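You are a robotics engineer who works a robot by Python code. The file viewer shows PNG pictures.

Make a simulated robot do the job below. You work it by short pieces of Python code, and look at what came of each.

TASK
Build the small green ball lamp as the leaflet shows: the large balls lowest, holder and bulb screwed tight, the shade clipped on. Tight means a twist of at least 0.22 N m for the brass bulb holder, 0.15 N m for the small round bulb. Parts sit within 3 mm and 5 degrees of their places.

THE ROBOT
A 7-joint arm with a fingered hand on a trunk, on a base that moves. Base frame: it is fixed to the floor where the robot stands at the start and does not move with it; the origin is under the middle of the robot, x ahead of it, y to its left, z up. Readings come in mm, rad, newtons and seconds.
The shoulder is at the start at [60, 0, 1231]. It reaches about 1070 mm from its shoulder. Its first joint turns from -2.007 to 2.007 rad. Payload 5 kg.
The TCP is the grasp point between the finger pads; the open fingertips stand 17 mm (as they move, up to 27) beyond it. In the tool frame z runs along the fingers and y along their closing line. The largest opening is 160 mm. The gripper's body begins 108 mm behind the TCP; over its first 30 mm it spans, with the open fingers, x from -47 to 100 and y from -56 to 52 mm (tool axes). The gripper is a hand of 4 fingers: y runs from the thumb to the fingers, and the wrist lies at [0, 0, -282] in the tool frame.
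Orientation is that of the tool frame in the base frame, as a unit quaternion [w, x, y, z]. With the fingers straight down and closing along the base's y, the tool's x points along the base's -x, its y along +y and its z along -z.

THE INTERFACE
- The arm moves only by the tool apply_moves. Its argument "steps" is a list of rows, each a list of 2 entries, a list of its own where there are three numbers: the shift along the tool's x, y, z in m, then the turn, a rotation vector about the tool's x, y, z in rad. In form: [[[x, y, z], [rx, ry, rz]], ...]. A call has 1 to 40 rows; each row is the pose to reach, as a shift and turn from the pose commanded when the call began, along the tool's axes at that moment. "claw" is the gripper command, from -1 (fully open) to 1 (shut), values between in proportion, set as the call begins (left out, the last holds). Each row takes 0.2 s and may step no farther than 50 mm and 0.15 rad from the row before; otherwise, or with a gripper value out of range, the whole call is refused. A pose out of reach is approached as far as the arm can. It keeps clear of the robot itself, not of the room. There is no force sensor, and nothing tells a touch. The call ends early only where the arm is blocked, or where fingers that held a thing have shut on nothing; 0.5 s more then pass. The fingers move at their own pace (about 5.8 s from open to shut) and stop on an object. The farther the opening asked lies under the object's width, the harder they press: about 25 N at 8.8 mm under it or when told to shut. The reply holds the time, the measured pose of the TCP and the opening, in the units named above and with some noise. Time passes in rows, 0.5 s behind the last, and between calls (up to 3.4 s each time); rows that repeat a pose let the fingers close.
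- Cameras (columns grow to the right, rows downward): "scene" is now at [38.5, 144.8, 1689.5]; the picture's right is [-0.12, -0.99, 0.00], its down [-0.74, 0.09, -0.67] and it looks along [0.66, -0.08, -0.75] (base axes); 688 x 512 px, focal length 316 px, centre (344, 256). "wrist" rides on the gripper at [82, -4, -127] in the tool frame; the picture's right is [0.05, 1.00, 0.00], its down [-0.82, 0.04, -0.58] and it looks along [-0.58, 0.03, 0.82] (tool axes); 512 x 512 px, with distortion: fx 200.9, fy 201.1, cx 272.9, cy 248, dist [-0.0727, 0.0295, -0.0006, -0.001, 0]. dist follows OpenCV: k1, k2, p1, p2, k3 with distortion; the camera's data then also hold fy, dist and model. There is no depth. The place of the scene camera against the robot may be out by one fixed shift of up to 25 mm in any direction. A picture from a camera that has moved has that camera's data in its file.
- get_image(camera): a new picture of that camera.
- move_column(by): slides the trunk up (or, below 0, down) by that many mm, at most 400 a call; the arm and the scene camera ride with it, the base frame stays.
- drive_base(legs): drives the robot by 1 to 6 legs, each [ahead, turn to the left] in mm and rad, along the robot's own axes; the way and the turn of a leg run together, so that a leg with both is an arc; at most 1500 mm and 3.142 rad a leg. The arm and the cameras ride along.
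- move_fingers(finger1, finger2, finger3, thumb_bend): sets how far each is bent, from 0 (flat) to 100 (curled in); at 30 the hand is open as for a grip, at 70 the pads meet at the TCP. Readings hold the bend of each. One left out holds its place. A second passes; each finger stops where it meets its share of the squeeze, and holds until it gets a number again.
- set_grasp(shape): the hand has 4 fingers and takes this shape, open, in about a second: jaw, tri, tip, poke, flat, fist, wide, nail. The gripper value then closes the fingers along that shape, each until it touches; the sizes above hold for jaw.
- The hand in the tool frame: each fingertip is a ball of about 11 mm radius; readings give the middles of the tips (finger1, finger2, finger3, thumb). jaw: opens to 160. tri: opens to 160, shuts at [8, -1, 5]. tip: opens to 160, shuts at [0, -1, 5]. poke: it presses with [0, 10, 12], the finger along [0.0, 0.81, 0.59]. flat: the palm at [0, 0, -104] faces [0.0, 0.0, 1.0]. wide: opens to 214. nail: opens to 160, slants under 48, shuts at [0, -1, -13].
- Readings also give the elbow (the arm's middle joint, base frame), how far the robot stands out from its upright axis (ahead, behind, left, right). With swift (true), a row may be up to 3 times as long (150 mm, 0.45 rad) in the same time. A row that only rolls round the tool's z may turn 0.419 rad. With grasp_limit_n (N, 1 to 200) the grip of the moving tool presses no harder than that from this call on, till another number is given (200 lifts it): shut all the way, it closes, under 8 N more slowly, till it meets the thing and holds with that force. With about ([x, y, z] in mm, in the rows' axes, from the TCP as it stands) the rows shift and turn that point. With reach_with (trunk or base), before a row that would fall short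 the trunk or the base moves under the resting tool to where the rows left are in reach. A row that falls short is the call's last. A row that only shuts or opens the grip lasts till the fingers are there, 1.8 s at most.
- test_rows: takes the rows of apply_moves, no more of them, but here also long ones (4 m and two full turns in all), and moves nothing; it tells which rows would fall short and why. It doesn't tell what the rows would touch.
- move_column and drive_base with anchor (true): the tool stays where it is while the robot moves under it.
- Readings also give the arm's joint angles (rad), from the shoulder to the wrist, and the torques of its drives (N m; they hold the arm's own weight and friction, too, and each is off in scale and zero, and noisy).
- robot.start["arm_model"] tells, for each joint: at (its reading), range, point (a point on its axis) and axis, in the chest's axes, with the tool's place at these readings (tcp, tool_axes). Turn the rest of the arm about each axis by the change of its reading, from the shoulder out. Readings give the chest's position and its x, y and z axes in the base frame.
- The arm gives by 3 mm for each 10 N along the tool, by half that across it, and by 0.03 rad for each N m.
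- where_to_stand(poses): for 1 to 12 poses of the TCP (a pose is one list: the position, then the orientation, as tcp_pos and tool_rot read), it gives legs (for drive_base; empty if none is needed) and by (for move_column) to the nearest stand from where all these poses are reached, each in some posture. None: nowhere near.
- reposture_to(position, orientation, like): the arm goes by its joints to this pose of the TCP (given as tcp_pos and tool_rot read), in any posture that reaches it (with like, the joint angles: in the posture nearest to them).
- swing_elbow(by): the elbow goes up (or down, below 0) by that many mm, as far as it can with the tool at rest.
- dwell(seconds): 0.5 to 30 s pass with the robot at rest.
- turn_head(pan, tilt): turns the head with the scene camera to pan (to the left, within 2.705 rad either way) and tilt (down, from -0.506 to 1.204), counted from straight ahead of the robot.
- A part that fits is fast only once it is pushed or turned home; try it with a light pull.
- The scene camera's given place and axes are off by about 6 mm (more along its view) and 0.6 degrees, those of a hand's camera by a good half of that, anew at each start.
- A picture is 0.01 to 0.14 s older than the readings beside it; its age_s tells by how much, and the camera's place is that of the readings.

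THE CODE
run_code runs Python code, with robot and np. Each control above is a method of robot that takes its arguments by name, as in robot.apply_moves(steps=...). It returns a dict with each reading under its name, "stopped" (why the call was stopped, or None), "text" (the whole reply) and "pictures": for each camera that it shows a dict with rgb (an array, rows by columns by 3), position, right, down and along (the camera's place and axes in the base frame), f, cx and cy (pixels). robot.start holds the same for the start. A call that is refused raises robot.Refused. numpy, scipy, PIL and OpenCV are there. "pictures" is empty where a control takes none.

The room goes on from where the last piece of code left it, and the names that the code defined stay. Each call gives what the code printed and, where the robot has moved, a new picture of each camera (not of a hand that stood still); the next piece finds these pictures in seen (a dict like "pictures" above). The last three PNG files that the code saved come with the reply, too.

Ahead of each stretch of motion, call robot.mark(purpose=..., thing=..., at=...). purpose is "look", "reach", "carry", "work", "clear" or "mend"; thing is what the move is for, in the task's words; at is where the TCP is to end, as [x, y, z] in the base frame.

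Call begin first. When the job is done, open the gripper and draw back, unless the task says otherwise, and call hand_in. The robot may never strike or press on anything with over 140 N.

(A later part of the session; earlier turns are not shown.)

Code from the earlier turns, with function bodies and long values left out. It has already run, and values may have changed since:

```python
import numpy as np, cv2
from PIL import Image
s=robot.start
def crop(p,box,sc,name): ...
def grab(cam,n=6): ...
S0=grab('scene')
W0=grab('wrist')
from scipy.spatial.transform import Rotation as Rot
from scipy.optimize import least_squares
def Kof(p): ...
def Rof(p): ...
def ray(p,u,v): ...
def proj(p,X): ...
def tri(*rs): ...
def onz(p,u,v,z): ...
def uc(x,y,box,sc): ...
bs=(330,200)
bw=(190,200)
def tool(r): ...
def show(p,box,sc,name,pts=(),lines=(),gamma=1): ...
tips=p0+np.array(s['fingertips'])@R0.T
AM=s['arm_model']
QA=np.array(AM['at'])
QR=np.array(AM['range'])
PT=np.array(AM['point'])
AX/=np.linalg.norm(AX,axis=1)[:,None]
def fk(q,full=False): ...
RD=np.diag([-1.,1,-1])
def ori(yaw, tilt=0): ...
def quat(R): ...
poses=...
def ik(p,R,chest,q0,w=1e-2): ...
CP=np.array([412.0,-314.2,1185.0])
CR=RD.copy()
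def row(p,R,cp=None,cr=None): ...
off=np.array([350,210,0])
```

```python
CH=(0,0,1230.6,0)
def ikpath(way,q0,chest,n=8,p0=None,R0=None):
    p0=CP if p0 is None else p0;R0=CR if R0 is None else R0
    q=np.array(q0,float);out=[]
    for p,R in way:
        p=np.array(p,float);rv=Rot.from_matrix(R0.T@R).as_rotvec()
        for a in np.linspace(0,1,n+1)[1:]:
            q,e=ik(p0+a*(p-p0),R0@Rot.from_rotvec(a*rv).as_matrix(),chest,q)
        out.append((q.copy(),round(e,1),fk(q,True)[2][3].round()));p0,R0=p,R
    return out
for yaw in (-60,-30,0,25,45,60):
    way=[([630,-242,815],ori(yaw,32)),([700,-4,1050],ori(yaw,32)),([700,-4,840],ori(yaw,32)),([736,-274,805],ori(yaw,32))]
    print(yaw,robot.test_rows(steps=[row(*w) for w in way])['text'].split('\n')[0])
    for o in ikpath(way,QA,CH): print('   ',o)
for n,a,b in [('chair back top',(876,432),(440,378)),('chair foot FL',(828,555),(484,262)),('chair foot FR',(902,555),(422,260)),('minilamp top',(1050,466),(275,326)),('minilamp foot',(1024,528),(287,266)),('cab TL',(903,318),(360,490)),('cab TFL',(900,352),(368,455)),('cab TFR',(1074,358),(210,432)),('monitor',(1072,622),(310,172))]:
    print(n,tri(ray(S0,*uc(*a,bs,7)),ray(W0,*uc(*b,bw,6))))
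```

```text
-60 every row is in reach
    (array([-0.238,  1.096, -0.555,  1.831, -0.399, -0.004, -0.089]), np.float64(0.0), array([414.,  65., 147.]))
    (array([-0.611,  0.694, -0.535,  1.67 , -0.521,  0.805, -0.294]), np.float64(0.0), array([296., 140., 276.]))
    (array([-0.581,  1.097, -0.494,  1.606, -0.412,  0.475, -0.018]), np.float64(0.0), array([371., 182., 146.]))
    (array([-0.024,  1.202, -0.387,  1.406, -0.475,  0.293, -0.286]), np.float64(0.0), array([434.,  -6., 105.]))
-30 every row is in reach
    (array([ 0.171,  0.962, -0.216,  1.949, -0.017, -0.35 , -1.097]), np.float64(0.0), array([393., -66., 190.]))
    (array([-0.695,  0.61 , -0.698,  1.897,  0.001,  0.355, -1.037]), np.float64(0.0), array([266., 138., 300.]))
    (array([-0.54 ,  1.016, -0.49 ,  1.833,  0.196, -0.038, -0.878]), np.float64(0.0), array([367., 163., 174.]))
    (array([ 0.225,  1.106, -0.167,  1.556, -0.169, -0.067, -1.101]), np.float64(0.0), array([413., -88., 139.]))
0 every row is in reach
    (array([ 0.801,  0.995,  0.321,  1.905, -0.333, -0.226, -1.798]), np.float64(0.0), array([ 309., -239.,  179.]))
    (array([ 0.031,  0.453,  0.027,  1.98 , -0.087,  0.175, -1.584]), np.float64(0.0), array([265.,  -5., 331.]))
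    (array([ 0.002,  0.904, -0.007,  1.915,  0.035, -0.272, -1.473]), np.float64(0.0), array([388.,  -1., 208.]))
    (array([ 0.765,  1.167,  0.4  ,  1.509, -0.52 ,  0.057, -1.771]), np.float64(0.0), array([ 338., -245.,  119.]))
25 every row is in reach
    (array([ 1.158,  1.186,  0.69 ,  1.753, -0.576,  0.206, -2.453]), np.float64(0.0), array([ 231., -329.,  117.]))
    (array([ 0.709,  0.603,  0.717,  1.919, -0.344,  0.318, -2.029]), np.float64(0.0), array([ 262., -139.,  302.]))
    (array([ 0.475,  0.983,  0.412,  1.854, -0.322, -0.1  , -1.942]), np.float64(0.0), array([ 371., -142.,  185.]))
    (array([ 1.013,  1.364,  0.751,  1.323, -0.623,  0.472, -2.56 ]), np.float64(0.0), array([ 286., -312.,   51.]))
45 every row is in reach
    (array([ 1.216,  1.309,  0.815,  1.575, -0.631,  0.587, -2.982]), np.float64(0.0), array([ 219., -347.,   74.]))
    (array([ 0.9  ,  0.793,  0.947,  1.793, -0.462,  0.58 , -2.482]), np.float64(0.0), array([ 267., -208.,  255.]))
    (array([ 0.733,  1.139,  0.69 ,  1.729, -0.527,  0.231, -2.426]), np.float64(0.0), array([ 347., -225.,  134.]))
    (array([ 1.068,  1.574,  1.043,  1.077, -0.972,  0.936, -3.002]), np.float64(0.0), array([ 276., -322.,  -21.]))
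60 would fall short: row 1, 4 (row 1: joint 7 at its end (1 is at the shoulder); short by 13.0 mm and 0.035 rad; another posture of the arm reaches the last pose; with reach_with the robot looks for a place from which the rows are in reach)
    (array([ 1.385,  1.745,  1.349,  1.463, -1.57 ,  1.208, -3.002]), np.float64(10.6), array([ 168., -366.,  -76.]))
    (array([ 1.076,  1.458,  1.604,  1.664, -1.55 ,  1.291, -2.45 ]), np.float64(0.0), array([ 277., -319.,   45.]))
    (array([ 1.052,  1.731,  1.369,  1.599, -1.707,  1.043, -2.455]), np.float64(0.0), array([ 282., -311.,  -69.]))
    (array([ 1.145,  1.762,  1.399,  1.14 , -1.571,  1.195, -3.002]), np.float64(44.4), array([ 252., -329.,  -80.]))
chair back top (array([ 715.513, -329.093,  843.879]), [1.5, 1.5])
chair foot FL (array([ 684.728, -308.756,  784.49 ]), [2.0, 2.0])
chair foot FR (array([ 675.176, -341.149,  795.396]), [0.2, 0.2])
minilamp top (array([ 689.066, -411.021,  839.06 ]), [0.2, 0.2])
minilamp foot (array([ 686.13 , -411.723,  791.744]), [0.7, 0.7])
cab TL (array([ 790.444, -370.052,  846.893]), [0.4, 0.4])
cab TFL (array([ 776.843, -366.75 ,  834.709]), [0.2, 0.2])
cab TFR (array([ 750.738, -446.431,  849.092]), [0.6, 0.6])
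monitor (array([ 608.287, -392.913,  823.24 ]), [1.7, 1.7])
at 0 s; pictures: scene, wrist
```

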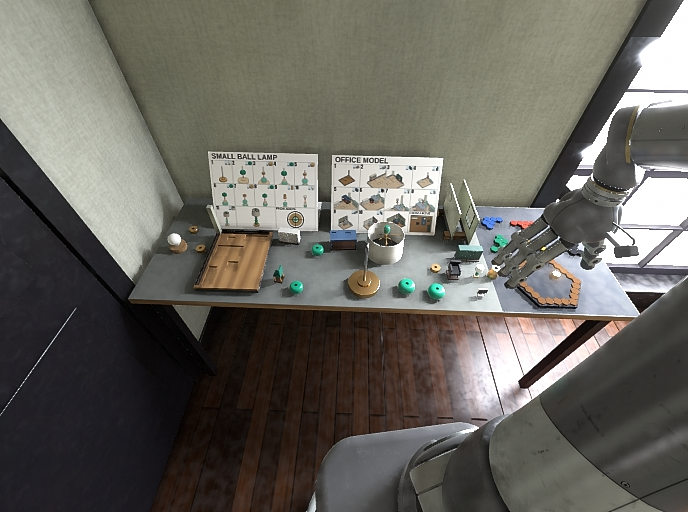

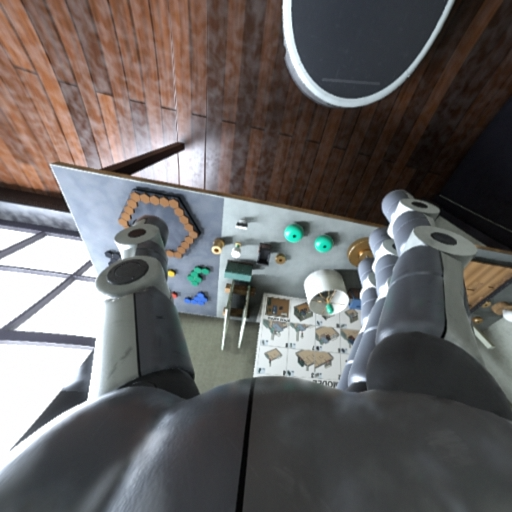

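```python
print([robot.get_image(camera='wrist')['pictures']['wrist']['position'] for _ in range(3)])
from scipy.spatial.transform import Slerp
LOG=[];LAST=s
def plan(way,v=40,w=0.12,blend=40,ease=True):
    Ps=[CP]+[np.array(a[0],float) for a in way];Rs=[CR]+[a[1] for a in way]
    L=[max(np.linalg.norm(Ps[i+1]-Ps[i])/v,Rot.from_matrix(Rs[i].T@Rs[i+1]).magnitude()/w,1e-6) for i in range(len(way))]
    T=np.r_[0,np.cumsum(L)];sl=Slerp(T,Rot.from_matrix(np.array(Rs)));Ps=np.array(Ps)
    lin=lambda t:np.array([np.interp(t,T,Ps[:,k]) for k in range(3)])
    def pos(t):
        for i in range(1,len(T)-1):
            b=min(blend/v,L[i-1]/2,L[i]/2)
            if abs(t-T[i])<b:
                a=(t-T[i]+b)/(2*b);return (1-a)**2*lin(T[i]-b)+2*a*(1-a)*Ps[i]+a*a*lin(T[i]+b)
        return lin(t)
    n=int(np.ceil(T[-1]-1e-9))
    if ease and T[-1]>1.5:
        n=int(np.ceil(T[-1]+1.2));wt=np.ones(n);wt[0]=wt[-1]=.4
    else: wt=np.ones(max(n,1))
    ts=np.minimum(np.cumsum(wt)/wt.sum()*T[-1],T[-1])
    return [(pos(t),sl(t).as_matrix()) for t in ts]
def rep(r):
    p,R=tool(r)
    print('t',r['t'],'stop',r['stopped'],'tcp',p,'err',p-CP,'rot err',Rot.from_matrix(R@CR.T).as_rotvec(),'gap',r['finger_gap'],'bend',r['bend'])
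    print('  tips',r['fingertips'],'\n  q',r['joint angles'],'tau',r['joint torques'],'chest',r['chest position'],'elbow',r['elbow'])
def run(ps,gap=None,force=None,quiet=False,**kw):
    global CP,CR,LAST
    if gap is not None: kw['claw']=float(np.clip(1-gap/80,-1,1))
    if force is not None: kw['grasp_limit_n']=force
    r=robot.apply_moves(steps=[row(*a) for a in ps],**kw)
    CP,CR=np.array(ps[-1][0],float),ps[-1][1];LAST=r;LOG.append((CP.copy(),CR.copy(),r))
    if not quiet or r['stopped']: rep(r)
    if r['stopped']: print(r['text']); raise RuntimeError('stopped')
    return r
def go(way,v=40,w=.12,blend=40,**kw): return run(plan(way,v,w,blend),**kw)
def test(way,**kw): print(robot.test_rows(steps=[row(*a) for a in plan(way,**kw)])['text'].split('\n')[0])
L1=np.array([662.5,-146.4,802]);R1=ori(25,32)
pA=L1+np.array([-40,-20,130])-15*R1[:,2]
robot.mark(purpose='reach',thing='first large ball',at=list(map(float,L1-15*R1[:,2])))
r=robot.set_grasp(shape='tip');rep(r)
r=go([(pA,R1)],gap=90)
W1=grab('wrist',4);S1p=grab('scene',4)
show(W1,(100,120,420,400),3.6,'a.png')
```

```text
[array([ 328.5, -319.1, 1312.8]), array([ 328.5, -319.1, 1312.8]), array([ 328.5, -319.1, 1312.8])]
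t 0.9 stop None tcp [ 412.  -314.2 1185. ] err [0. 0. 0.] rot err [0. 0. 0.] gap 159.9 bend [3.0, 30.0, 3.0, 25.0]
  tips [[30.5, 121.4, -13.9], [-0.1, 89.7, 7.3], [-30.0, 122.6, -12.6], [0.1, -92.6, 3.9]] 
  q [1.396, 0.213, 0.75, 1.869, -0.532, 1.321, -2.527] tau [-0.64, -9.49, 2.81, -10.44, -0.08, 0.19, 0.0] chest [0.3, 0.0, 1230.6] elbow [106.4, -105.0, 1605.0]
t 3.4 stop None tcp [ 615.6 -171.1  945.4] err [ 0.304 -1.341  0.679] rot err [-0.003  0.006 -0.001] gap 88.6 bend [5.0, 48.0, 5.0, 48.0]
  tips [[30.0, 119.5, -10.4], [-0.3, 55.2, 6.1], [-30.1, 118.7, -9.9], [-0.1, -57.5, 3.6]] 
  q [1.14, 0.826, 0.768, 2.018, -0.375, 0.208, -2.389] tau [-0.05, -15.18, 11.33, -5.22, 0.08, -0.56, 0.09] chest [0.5, 0.1, 1230.6] elbow [214.2, -267.5, 1474.0]
at 3 s; pictures: scene, wrist, a.png
```

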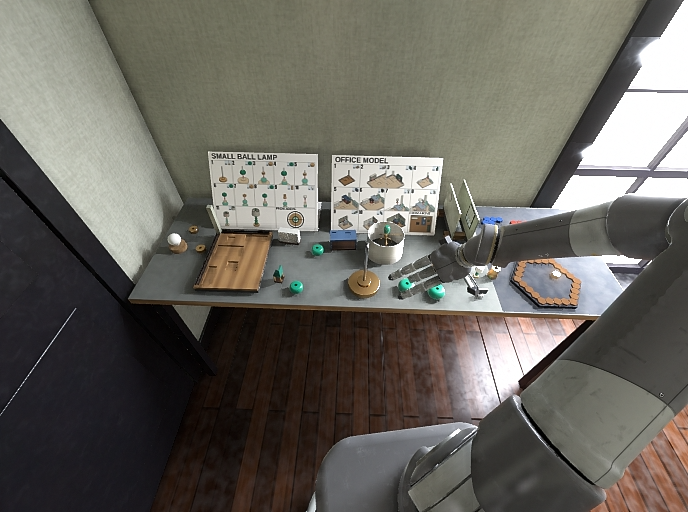

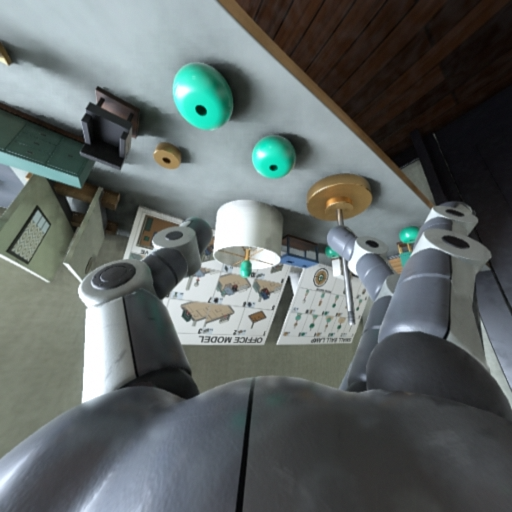

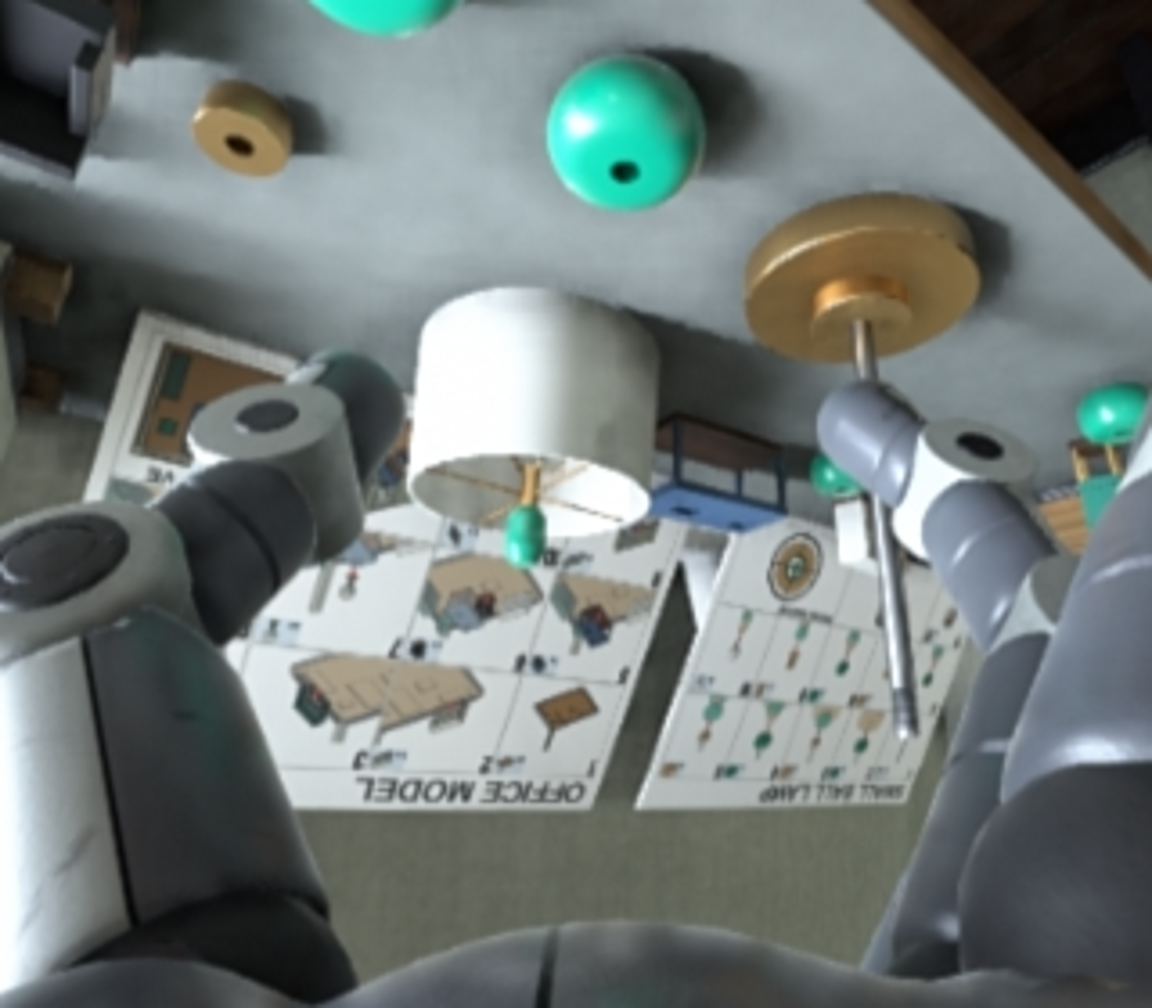

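```python
show(W1,(140,50,310,190),7,'a.png')
show(W1,(295,165,385,335),7,'b.png')
show(W1,(205,190,295,290),10,'c.png')
p,R=tool(LAST);print(R.T@(W1['position']-p),R.T@Rof(W1))
p,R=tool(s);print(R.T@(W0['position']-p),R.T@Rof(W0))
print(LAST['tool_rot'],W1['position'],LAST['pictures'].keys())
```

```text
[  81.012   -2.664 -126.871] [[ 0.052 -0.815 -0.577]
 [ 0.999  0.043  0.03 ]
 [-0.    -0.578  0.816]]
[  83.5   -4.9 -127.8] [[ 0.052 -0.816 -0.576]
 [ 0.999  0.042  0.031]
 [-0.001 -0.576  0.817]]
[0.266, -0.208, 0.94, 0.059] [ 493.9 -230.7 1011. ] dict_keys([])
at 3 s; pictures: a.png, b.png, c.png
```

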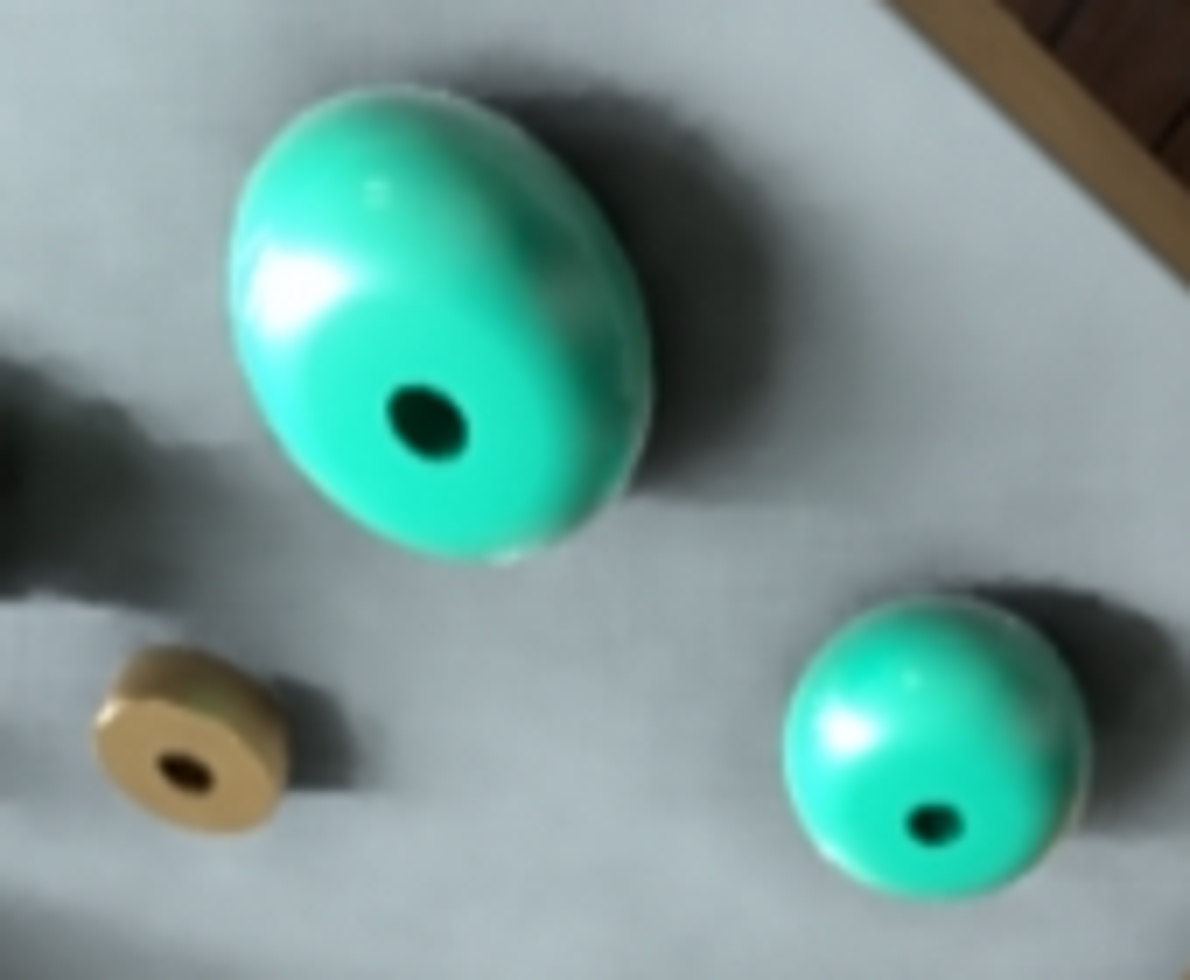

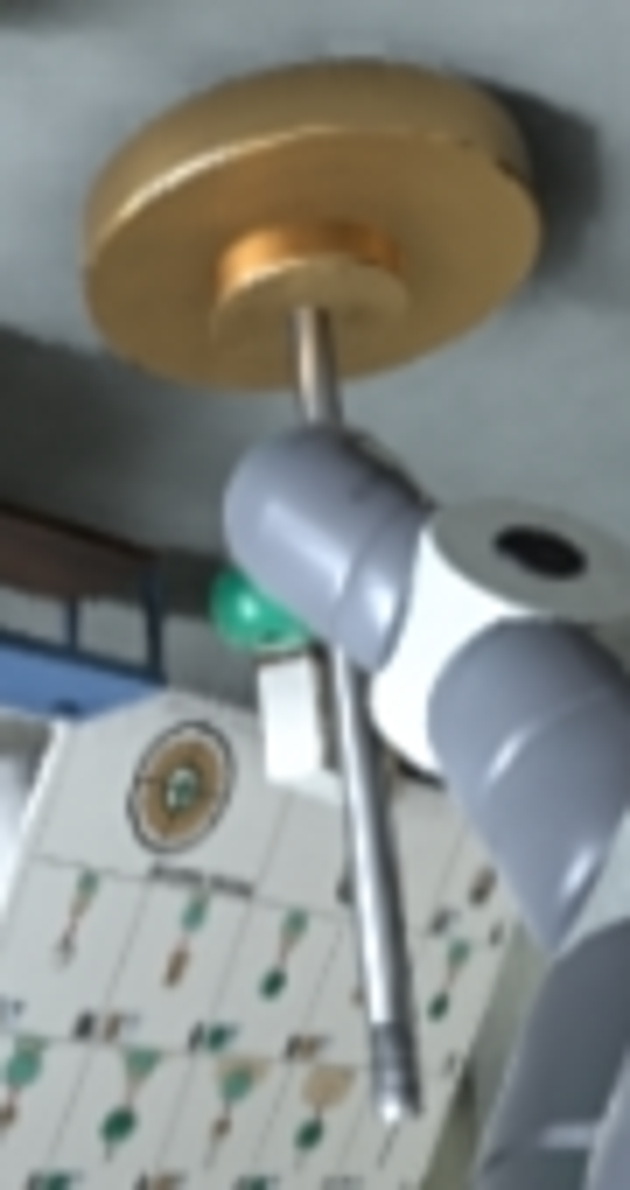

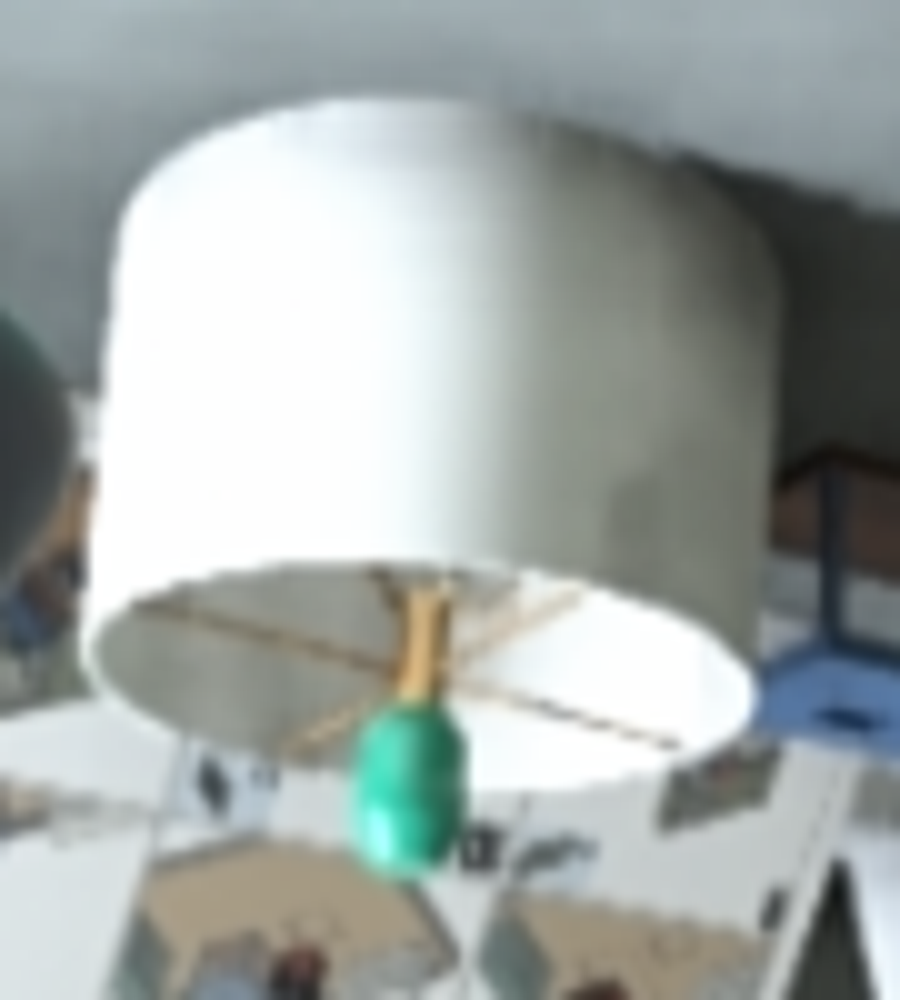

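```python
PICS={'S0':S0,'W0':W0,'W1':W1};OBS=[]
def ob(pic,name,xy,box,sc,sig=.4): OBS.append((pic,name,np.array(uc(*xy,box,sc)),sig))
for n,a,b in [('L1hole',(541,582),(808,279)),('L2hole',(752,619),(626,217)),('L1c',(536,602),(803,264)),('spC',(739,468),(543,361)),('holder',(1164,476),(158,301)),('finial',(400,205),(838,652)),('greenhex',(1150,342),(94,428))]:
    ob('S0',n,a,bs,7);ob('W0',n,b,bw,6)
for n,a in [('L1hole',(935,824)),('L2hole',(427,423)),('spC',(186,773)),('L1c',(937,750))]: ob('W1',n,a,(140,50),7)
ob('W1','finial',(411,790),(205,190),10)
ob('W1','rodfoot',(310,314),(295,165),7);ob('W1','rodtip',(397,1119),(295,165),7)
ob('S0','rodfoot',(241,562),bs,7,.6);ob('S0','rodtip',(259,304),bs,7,1)
ob('W1','collar',(311,316),(295,165),7);ob('S0','collar',(240,562),bs,7,.6)
def pert(p,d):
    q=dict(p);R=Rof(p);U,_,V=np.linalg.svd(R);R=U@V
    q['position']=p['position']+R@d[:3];R=R@Rot.from_rotvec(d[3:]).as_matrix()
    q['right'],q['down'],q['along']=R.T;return q
EXTRA=[]
def BA(verbose=True):
    global X,CAM,DW,DS
    names=sorted({o[1] for o in OBS});names=[n for n in names if sum(o[1]==n for o in OBS)>1]
    pn=sorted({o[0] for o in OBS})
    x0=np.r_[np.zeros(12+6*len(pn)),np.concatenate([tri(*[ray(PICS[o[0]],*o[2]) for o in OBS if o[1]==n])[0] for n in names])]
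    sw=np.array([2,2,3,.005,.005,.005]);ss=np.array([12,12,14,.008,.008,.008]);sp=np.array([.7,.7,.7,.002,.002,.002])
    by={k:[o for o in OBS if o[0]==k and o[1] in names] for k in pn}
    def un(x):
        C={k:pert(PICS[k],(x[:6]*sw if k[0]=='W' else x[6:12]*ss)+x[12+6*i:18+6*i]*sp) for i,k in enumerate(pn)}
        return C,dict(zip(names,x[12+6*len(pn):].reshape(-1,3)))
    def f(x):
        C,P=un(x);r=[x[:12+6*len(pn)]]
        for k in pn:
            if by[k]: r.append(((proj(C[k],[P[o[1]] for o in by[k]])-[o[2] for o in by[k]])/np.array([o[3] for o in by[k]])[:,None]).ravel())
        for e in EXTRA: r.append(np.atleast_1d(e(P,C)))
        return np.concatenate(r)
    o=least_squares(f,x0,loss='soft_l1',f_scale=2);CAM,X=un(o.x);DW=o.x[:6]*sw;DS=o.x[6:12]*ss
    sd=np.sqrt(np.diag(np.linalg.inv(o.jac.T@o.jac)))
    print('cost',o.cost,'DW',DW,'+-',sd[:6]*sw,'\nDS',DS)
    if verbose:
        for i,n in enumerate(names):
            if n[0]!='_' and (verbose is True or n in verbose): print(n,X[n].round(1),'+-',sd[12+6*len(pn)+3*i:][:3].round(1),[(q[0],(proj(CAM[q[0]],X[n])[0]-q[2]).round(1).tolist()) for q in OBS if q[1]==n])
EXTRA.append(lambda P,C:(P['rodtip']-P['rodfoot'])[:2]/.3)
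EXTRA.append(lambda P,C:(P['L1hole']-P['L1c'])[:2]/.4)
BA()
for uv in [(783,750),(1091,750)]: print(onz(CAM['W1'],*uc(*uv,(140,50),7),X['L1c'][2]))
```

```text
cost 4.397932455931647 DW [ 0.442  0.232 -1.196 -0.006 -0.002 -0.001] +- [1.952 1.925 2.503 0.004 0.004 0.003] 
DS [-2.433 -3.655 -1.789 -0.001 -0.001 -0.002]
L1c [ 668.9 -145.5  798.3] +- [3.6 2.8 3.9] [('S0', [-0.0, 0.3]), ('W0', [-0.3, -0.5]), ('W1', [0.0, 0.3])]
L1hole [ 668.8 -145.5  816.4] +- [3.6 2.8 3.7] [('S0', [0.0, 0.1]), ('W0', [0.1, 0.3]), ('W1', [-0.0, -0.1])]
L2hole [ 635.8 -241.9  817. ] +- [4.1 2.6 5. ] [('S0', [-0.1, -0.2]), ('W0', [0.1, 0.1]), ('W1', [-0.0, -0.1])]
collar [701.1  -0.3 814. ] +- [3.7 3.9 3.7] [('W1', [0.0, -0.0]), ('S0', [0.0, -0.2])]
finial [ 860.  -105.5  896.1] +- [4.5 3.1 3.1] [('S0', [-0.2, 0.1]), ('W0', [0.0, -0.1]), ('W1', [-0.1, 0.1])]
greenhex [ 810.1 -531.8  793.3] +- [ 9.3  6.5 10.7] [('S0', [0.0, -0.1]), ('W0', [0.0, -0.0])]
holder [ 690.  -472.4  828.3] +- [6.6 4.8 8.8] [('S0', [-0.0, -0.0]), ('W0', [0.0, -0.0])]
rodfoot [701.3  -0.7 813.5] +- [3.5 3.8 3.6] [('W1', [-0.1, -0.0]), ('S0', [-0.0, -0.2])]
rodtip [ 701.3   -0.8 1000.2] +- [3.5 3.8 2.4] [('W1', [0.2, -0.0]), ('S0', [0.4, -0.6])]
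spC [ 743.3 -274.4  798.3] +- [4.7 3.  4.5] [('S0', [0.2, -0.0]), ('W0', [0.0, 0.3]), ('W1', [0.1, -0.1])]
[ 682.557 -171.435  798.305]
[ 654.262 -120.361  798.305]
at 3 s; pictures: none, as the robot has not moved
```

```python
G=np.array([0,-1.,5.])
L1=X['L1c'].copy();R1=ori(25,34)
r=go([(L1+[-12,-6,45]-R1@G,R1)],gap=78)
def snap(k,scene=False):
    PICS['W%s'%k]=p=grab('wrist',4);p['CP']=CP.copy();p['CR']=CR.copy();p['r']=LAST
    tp,tR=tool(LAST);print('cam in read tool',tR.T@(p['position']-tp),'in cmd',CR.T@(p['position']-CP))
    if scene: PICS['S%s'%k]=grab('scene',4)
    return p
W2=snap(2,True)
show(W2,(130,90,320,270),6,'a.png')
show(W2,(290,170,430,380),5,'b.png')
```

```text
t 4.7 stop None tcp [ 651.4 -152.8  847. ] err [-2.51  -1.031 -0.45 ] rot err [-0.     0.005  0.002] gap 77.5 bend [2.0, 51.0, 1.0, 51.0]
  tips [[30.1, 125.4, -15.2], [0.2, 49.0, 6.3], [-30.6, 124.7, -15.3], [0.0, -52.2, 4.1]] 
  q [0.984, 1.061, 0.637, 1.883, -0.403, 0.038, -2.339] tau [-1.26, -17.31, 11.76, -3.68, -0.03, -0.61, 0.13] chest [0.2, -0.1, 1230.6] elbow [274.9, -281.9, 1390.7]
cam in read tool [  82.614   -5.093 -126.733] in cmd [  84.524   -5.418 -128.239]
at 5 s; pictures: scene, wrist, a.png, b.png
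```

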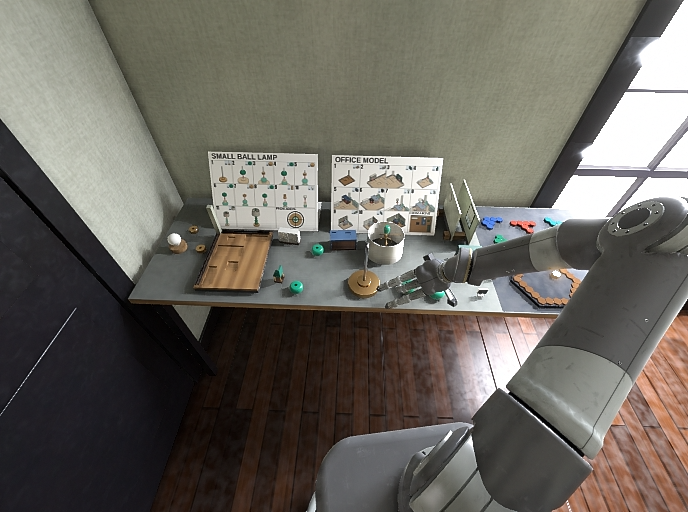

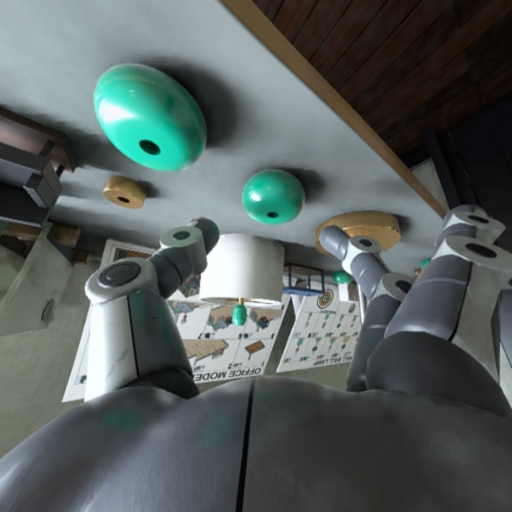

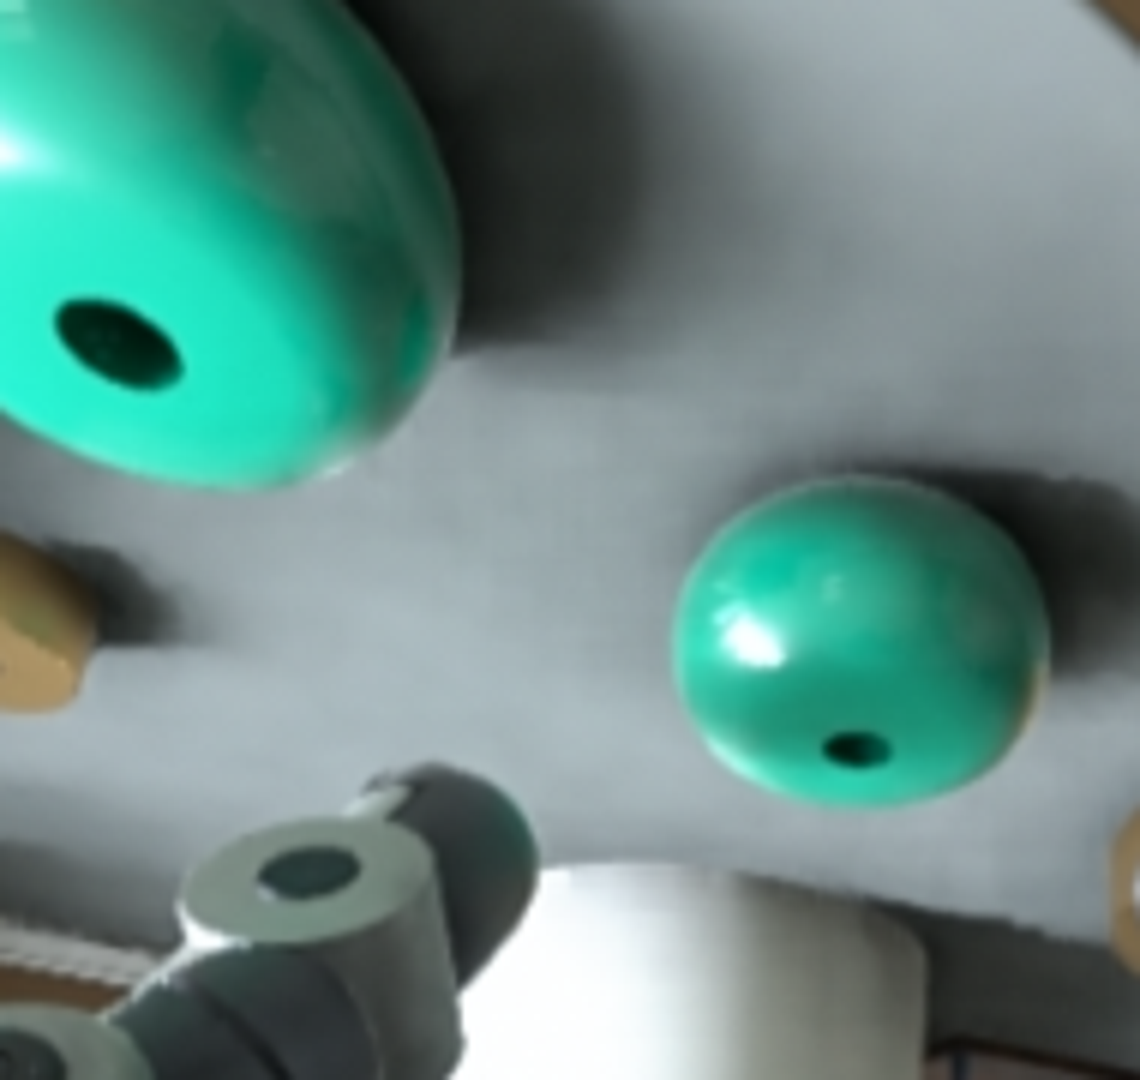

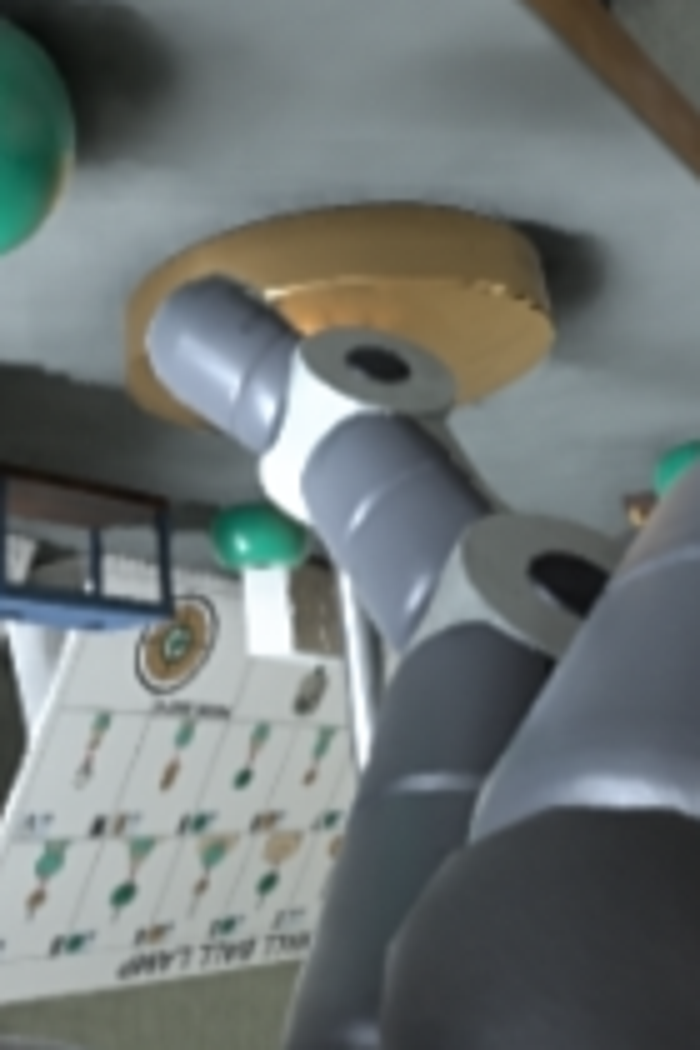

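```python
from scipy import ndimage as ndi
def fkw(r):
    p,R=fk(np.array(r['joint angles']));A=np.array(r['chest axes']).T
    return np.array(r['chest position'])+A@p,A@R
for cp,cr,r in LOG:
    p,R=fkw(r);print('fk-cmd',p-cp,Rot.from_matrix(R@cr.T).as_rotvec(),'read-cmd',r['tcp_pos']-cp)
for k in('W1','W2'):
    p,R=fkw(PICS[k]['r']);print(R.T@(PICS[k]['position']-p))
def dark(p,uv,rad=10):
    u,v=int(round(uv[0])),int(round(uv[1]));g=np.asarray(p['rgb'],float)[v-rad:v+rad+1,u-rad:u+rad+1,1]
    z=8;G_=cv2.resize(g,None,fx=z,fy=z,interpolation=cv2.INTER_CUBIC)
    c=G_[(rad-2)*z:(rad+3)*z,(rad-2)*z:(rad+3)*z];i,j=np.unravel_index(c.argmin(),c.shape);i+=(rad-2)*z;j+=(rad-2)*z
    th=.45*c.min()+.55*np.median(np.r_[g[0],g[-1],g[:,0],g[:,-1]])
    lab,_=ndi.label(G_<th);m=lab==lab[i,j];yy,xx=np.nonzero(m)
    return np.array([(xx.mean()+.5)/z-.5+u-rad,(yy.mean()+.5)/z-.5+v-rad]),4*np.sqrt(np.linalg.eigvalsh(np.cov(xx,yy)))/z
def obh(k,n,uv,rad=10,sig=.25):
    c,d=dark(PICS[k],uv,rad);print(k,n,c,d)
    OBS[:]=[o for o in OBS if (o[0],o[1])!=(k,n)];OBS.append((k,n,c,sig))
obh('W2','L1hole',(272,214));obh('W2','L2hole',(149,147),15);obh('W2','spC',(123,199),9)
obh('W1','L1hole',(273,167),7);obh('W1','L2hole',(200,110));obh('W1','spC',(166,160),6)
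ob('W2','L1c',(861,642),(130,90),6,.6)
OBS.append(('W2','finial',np.array([239.5,315.3]),.7))
BA()
for uv in [(673,642),(1050,642)]: print(onz(CAM['W2'],*uc(*uv,(130,90),6),X['L1c'][2]))
def circ(c,r,n=48,R=np.eye(3)):
    a=np.linspace(0,2*np.pi,n+1);return np.asarray(c,float)+(np.c_[np.cos(a),np.sin(a),0*a]*r)@R.T
def sph(p,c,r):
    d=c-p['position'];D=np.linalg.norm(d);d=d/D;a=np.cross(d,[0,0,1]);a/=np.linalg.norm(a)
    return circ(c-d*r*r/D,r*np.sqrt(1-r*r/D/D),48,np.c_[a,np.cross(d,a),d])
p,R=fkw(LAST);tips=p+np.array(LAST['fingertips'])@R.T
show(CAM['W2'],(170,150,380,290),6,'a.png',tips,[sph(CAM['W2'],t,11) for t in tips])
```

```text
fk-cmd [-0.172  0.545 -0.201] [-0.003  0.006 -0.001] read-cmd [ 0.304 -1.341  0.679]
fk-cmd [-2.042 -0.821 -1.373] [0.    0.005 0.003] read-cmd [-2.51  -1.031 -0.45 ]
Traceback (most recent call last):
  File "code13", line 9, in <module>
    p,R=fkw(PICS[k]['r']);print(R.T@(PICS[k]['position']-p))
            ~~~~~~~^^^^^
KeyError: 'r'
at 5 s; pictures: none, as the robot has not moved
```

```python
W1['r']=LOG[0][2];W1['CP']=LOG[0][0];W1['CR']=LOG[0][1];W0['r']=s
for k in('W0','W1','W2'):
    p,R=fkw(PICS[k]['r']);print(R.T@(PICS[k]['position']-p),Rot.from_matrix(R.T@Rof(PICS[k])).as_rotvec().round(4).tolist())
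def dark(p,uv,rad=10):
    u,v=int(round(uv[0])),int(round(uv[1]));g=np.asarray(p['rgb'],float)[v-rad:v+rad+1,u-rad:u+rad+1,1]
    z=8;G_=cv2.resize(g,None,fx=z,fy=z,interpolation=cv2.INTER_CUBIC)
    c=G_[(rad-2)*z:(rad+3)*z,(rad-2)*z:(rad+3)*z];i,j=np.unravel_index(c.argmin(),c.shape);i+=(rad-2)*z;j+=(rad-2)*z
    th=.45*c.min()+.55*np.median(np.r_[g[0],g[-1],g[:,0],g[:,-1]])
    lab,_=ndi.label(G_<th);m=lab==lab[i,j];yy,xx=np.nonzero(m)
    return np.array([(xx.mean()+.5)/z-.5+u-rad,(yy.mean()+.5)/z-.5+v-rad]),4*np.sqrt(np.linalg.eigvalsh(np.cov(xx,yy)))/z
def obh(k,n,uv,rad=10,sig=.25):
    c,d=dark(PICS[k],uv,rad);print(k,n,c,d)
    OBS[:]=[o for o in OBS if (o[0],o[1])!=(k,n)];OBS.append((k,n,c,sig))
obh('W2','L1hole',(272,214));obh('W2','L2hole',(149,147),15);obh('W2','spC',(123,199),9)
obh('W1','L1hole',(273,167),7);obh('W1','L2hole',(200,110));obh('W1','spC',(166,160),6)
ob('W2','L1c',(861,642),(130,90),6,.6)
OBS.append(('W2','finial',np.array([239.5,315.3]),.7))
BA()
for uv in [(673,642),(1050,642)]: print(onz(CAM['W2'],*uc(*uv,(130,90),6),X['L1c'][2]))
def circ(c,r,n=48,R=np.eye(3)):
    a=np.linspace(0,2*np.pi,n+1);return np.asarray(c,float)+(np.c_[np.cos(a),np.sin(a),0*a]*r)@R.T
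def sph(p,c,r):
    d=c-p['position'];D=np.linalg.norm(d);d=d/D;a=np.cross(d,[0,0,1]);a/=np.linalg.norm(a)
    return circ(c-d*r*r/D,r*np.sqrt(1-r*r/D/D),48,np.c_[a,np.cross(d,a),d])
p,R=fkw(LAST);tips=p+np.array(LAST['fingertips'])@R.T
show(CAM['W2'],(170,150,380,290),6,'a.png',tips,[sph(CAM['W2'],t,11) for t in tips])
```

```text
[  83.009   -4.517 -127.77 ] [-0.4915, -0.4621, 1.4679]
[  80.831   -4.638 -127.829] [-0.4918, -0.4655, 1.4672]
[  82.434   -5.023 -127.849] [-0.4901, -0.4658, 1.4678]
W2 L1hole [272.042 214.275] [ 5.535 10.429]
W2 L2hole [149.229 146.792] [11.902 22.496]
W2 spC [123.134 199.302] [ 4.304 12.634]
W1 L1hole [272.946 167.266] [5.633 7.535]
W1 L2hole [200.607 109.854] [ 9.038 12.42 ]
W1 spC [166.1   159.959] [4.538 8.224]
cost 6.858767085986221 DW [ 0.573  0.333 -1.019 -0.003 -0.003 -0.001] +- [1.952 1.917 2.471 0.003 0.003 0.003] 
DS [-2.655 -2.547 -0.037 -0.001  0.    -0.002]
L1c [ 668.5 -146.3  796.3] +- [2.7 2.5 2.6] [('S0', [-0.1, 0.4]), ('W0', [-0.3, -0.5]), ('W1', [0.0, 0.1]), ('W2', [-0.3, 0.3])]
L1hole [ 668.5 -146.4  815. ] +- [2.7 2.5 2.5] [('S0', [-0.0, 0.0]), ('W0', [0.0, 0.4]), ('W2', [0.0, -0.0]), ('W1', [-0.0, -0.0])]
L2hole [ 635.6 -242.9  815.2] +- [2.7 2.4 2.6] [('S0', [-0.1, -0.2]), ('W0', [0.1, 0.1]), ('W2', [0.0, 0.0]), ('W1', [-0.0, -0.1])]
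collar [700.4  -1.4 812.5] +- [3.3 3.4 3.1] [('W1', [0.0, -0.0]), ('S0', [0.0, -0.2])]
finial [ 858.4 -106.7  895.2] +- [3.4 2.9 2.5] [('S0', [-0.1, 0.2]), ('W0', [0.1, -0.1]), ('W1', [-0.0, 0.3]), ('W2', [-0.3, -0.4])]
greenhex [ 809.8 -533.3  791.4] +- [ 8.5  6.1 10. ] [('S0', [0.0, -0.1]), ('W0', [0.0, -0.1])]
holder [ 689.7 -473.7  826.4] +- [6.  4.5 8. ] [('S0', [-0.0, -0.0]), ('W0', [0.0, -0.0])]
rodfoot [700.7  -1.8 812. ] +- [3.  3.3 3. ] [('W1', [-0.2, -0.0]), ('S0', [-0.0, -0.1])]
rodtip [700.7  -1.8 998.8] +- [3.  3.3 2.2] [('W1', [0.2, -0.0]), ('S0', [0.4, -0.6])]
spC [ 741.9 -275.5  797.8] +- [3.2 2.7 2.7] [('S0', [0.3, -0.0]), ('W0', [0.0, 0.3]), ('W2', [0.0, 0.0]), ('W1', [0.0, -0.1])]
[ 682.533 -171.925  796.258]
[ 653.41  -120.97   796.258]
at 5 s; pictures: a.png
```

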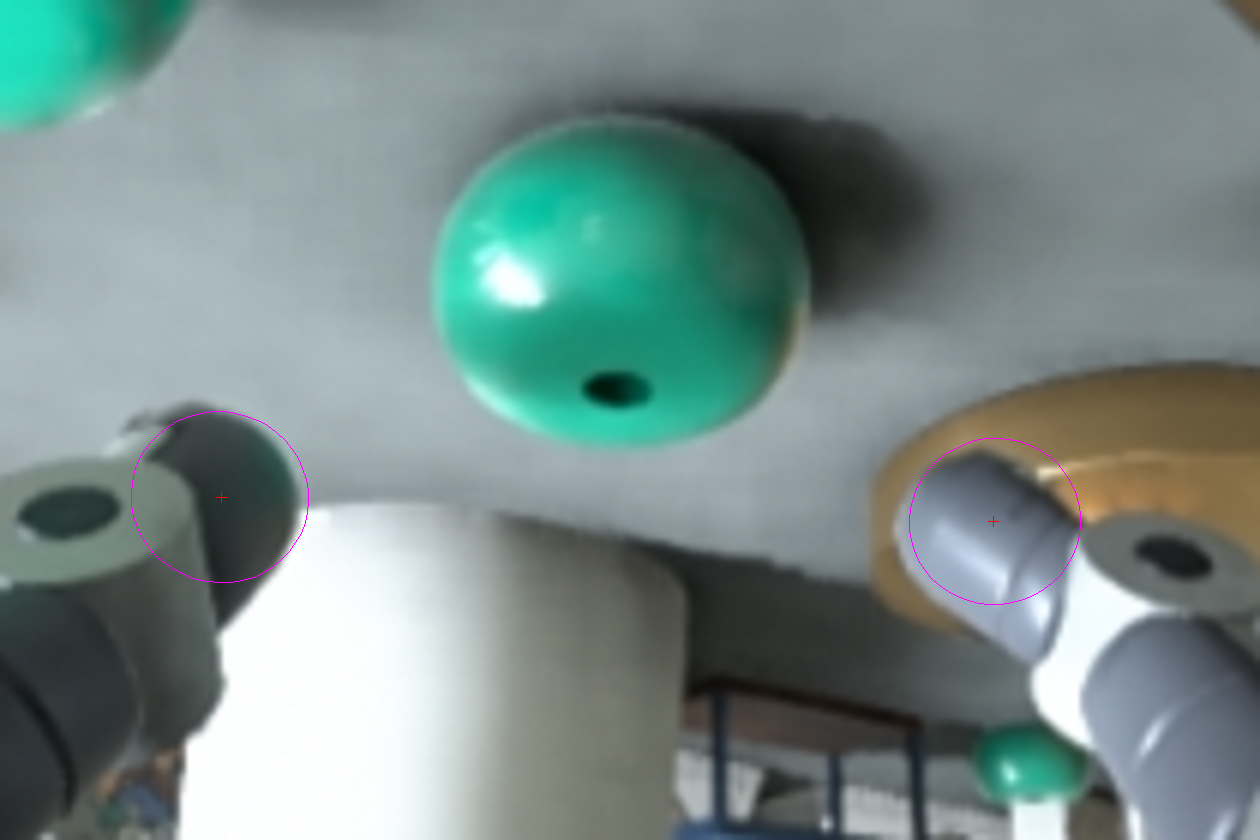

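```python
mid=(tips[1]+tips[3])/2;uvm=proj(CAM['W2'],mid)[0]+[-1.9,.4]
EXTRA.append(lambda P,C,mid=mid,uvm=uvm:(proj(C['W2'],mid)[0]-uvm)/[.5,1.])
BA()
from scipy.spatial import ConvexHull
def sil(p,c,prof,R=np.eye(3),n=72):
    pts=np.vstack([circ(np.asarray(c)+R[:,2]*z,r_,n,R)[:-1] for r_,z in prof])
    cc=(pts-p['position'])@Rof(p);h=ConvexHull(cc[:,:2]/cc[:,2:]).vertices
    return pts[np.r_[h,h[0]]]
def ballprof(r,h,r0):
    a=np.linspace(-np.pi/2,np.pi/2,25);return [(r0+(r-r0)*np.cos(t),h/2*np.sin(t)) for t in a]
def tile(names,out,cols=2):
    ims=[Image.open(n) for n in names];w=max(i.width for i in ims);h=max(i.height for i in ims)
    T=Image.new('RGB',(w*cols,h*((len(ims)+cols-1)//cols)))
    for k,i in enumerate(ims): T.paste(i,((k%cols)*w,(k//cols)*h))
    T.save(out)
def around(p,c,half,name,size=640,**kw):
    u,v=proj(p,c)[0].round().astype(int);box=(u-half,v-half,u+half,v+half);show(p,box,size/(2*half),name,**kw);return box
ns=[]
for k in('W1','W2'):
    c=CAM[k];t=X['spC'];around(c,t-[0,0,8],28,'t%s.jpg'%k,lines=[circ(t,18),circ(t-[0,0,16],18)]);ns.append('t%s.jpg'%k)
    t=X['rodfoot'];around(c,t-[0,0,20],50,'u%s.jpg'%k,lines=[circ(t,22),circ(t-[0,0,12],55),circ(t-[0,0,32],55)]);ns.append('u%s.jpg'%k)
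tile(ns,'a.png');ns=[]
for k in('W1','W2'):
  for b,hf in(('L1hole',40),('L2hole',70)):
    c=CAM[k];t=X[b]-[0,0,18];around(c,t,hf,'t%s.jpg'%(k+b),lines=[sil(c,t,ballprof(29,36,13))]);ns.append('t%s.jpg'%(k+b))
tile(ns,'b.png')
```

```text
cost 7.09254916090066 DW [ 1.801  0.108 -0.658 -0.002 -0.003 -0.001] +- [0.91  1.082 2.355 0.003 0.003 0.003] 
DS [-3.482 -2.059 -0.026 -0.001 -0.    -0.002]
L1c [ 668.1 -144.9  795.8] +- [2.5 1.3 1.8] [('S0', [-0.2, 0.4]), ('W0', [-0.3, -0.5]), ('W1', [0.0, 0.1]), ('W2', [-0.3, 0.3])]
L1hole [ 668.1 -145.   814.6] +- [2.5 1.3 1.6] [('S0', [-0.0, 0.0]), ('W0', [0.0, 0.4]), ('W2', [0.0, -0.0]), ('W1', [-0.0, -0.0])]
L2hole [ 635.1 -241.5  814.8] +- [2.5 1.1 1.8] [('S0', [-0.1, -0.2]), ('W0', [0.1, 0.1]), ('W2', [0.0, 0.0]), ('W1', [-0.0, -0.1])]
collar [699.8  -0.  812.1] +- [3.1 2.8 2.5] [('W1', [0.0, -0.0]), ('S0', [0.0, -0.1])]
finial [ 857.9 -105.3  894.7] +- [3.4 1.7 1.5] [('S0', [-0.1, 0.2]), ('W0', [0.1, -0.1]), ('W1', [-0.0, 0.3]), ('W2', [-0.3, -0.4])]
greenhex [ 809.3 -531.7  791. ] +- [8.5 5.1 9.6] [('S0', [0.0, -0.1]), ('W0', [0.0, -0.1])]
holder [ 689.3 -472.2  826. ] +- [6.  3.6 7.7] [('S0', [-0.0, -0.0]), ('W0', [0.0, -0.0])]
rodfoot [700.1  -0.4 811.5] +- [2.9 2.6 2.3] [('W1', [-0.2, 0.0]), ('S0', [-0.0, -0.1])]
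rodtip [700.2  -0.4 998.3] +- [2.9 2.6 1.4] [('W1', [0.2, -0.0]), ('S0', [0.4, -0.6])]
spC [ 741.5 -274.1  797.3] +- [3.  1.4 1.9] [('S0', [0.3, -0.0]), ('W0', [0.0, 0.3]), ('W2', [0.0, 0.0]), ('W1', [0.0, -0.1])]
at 5 s; pictures: a.png, b.png
```

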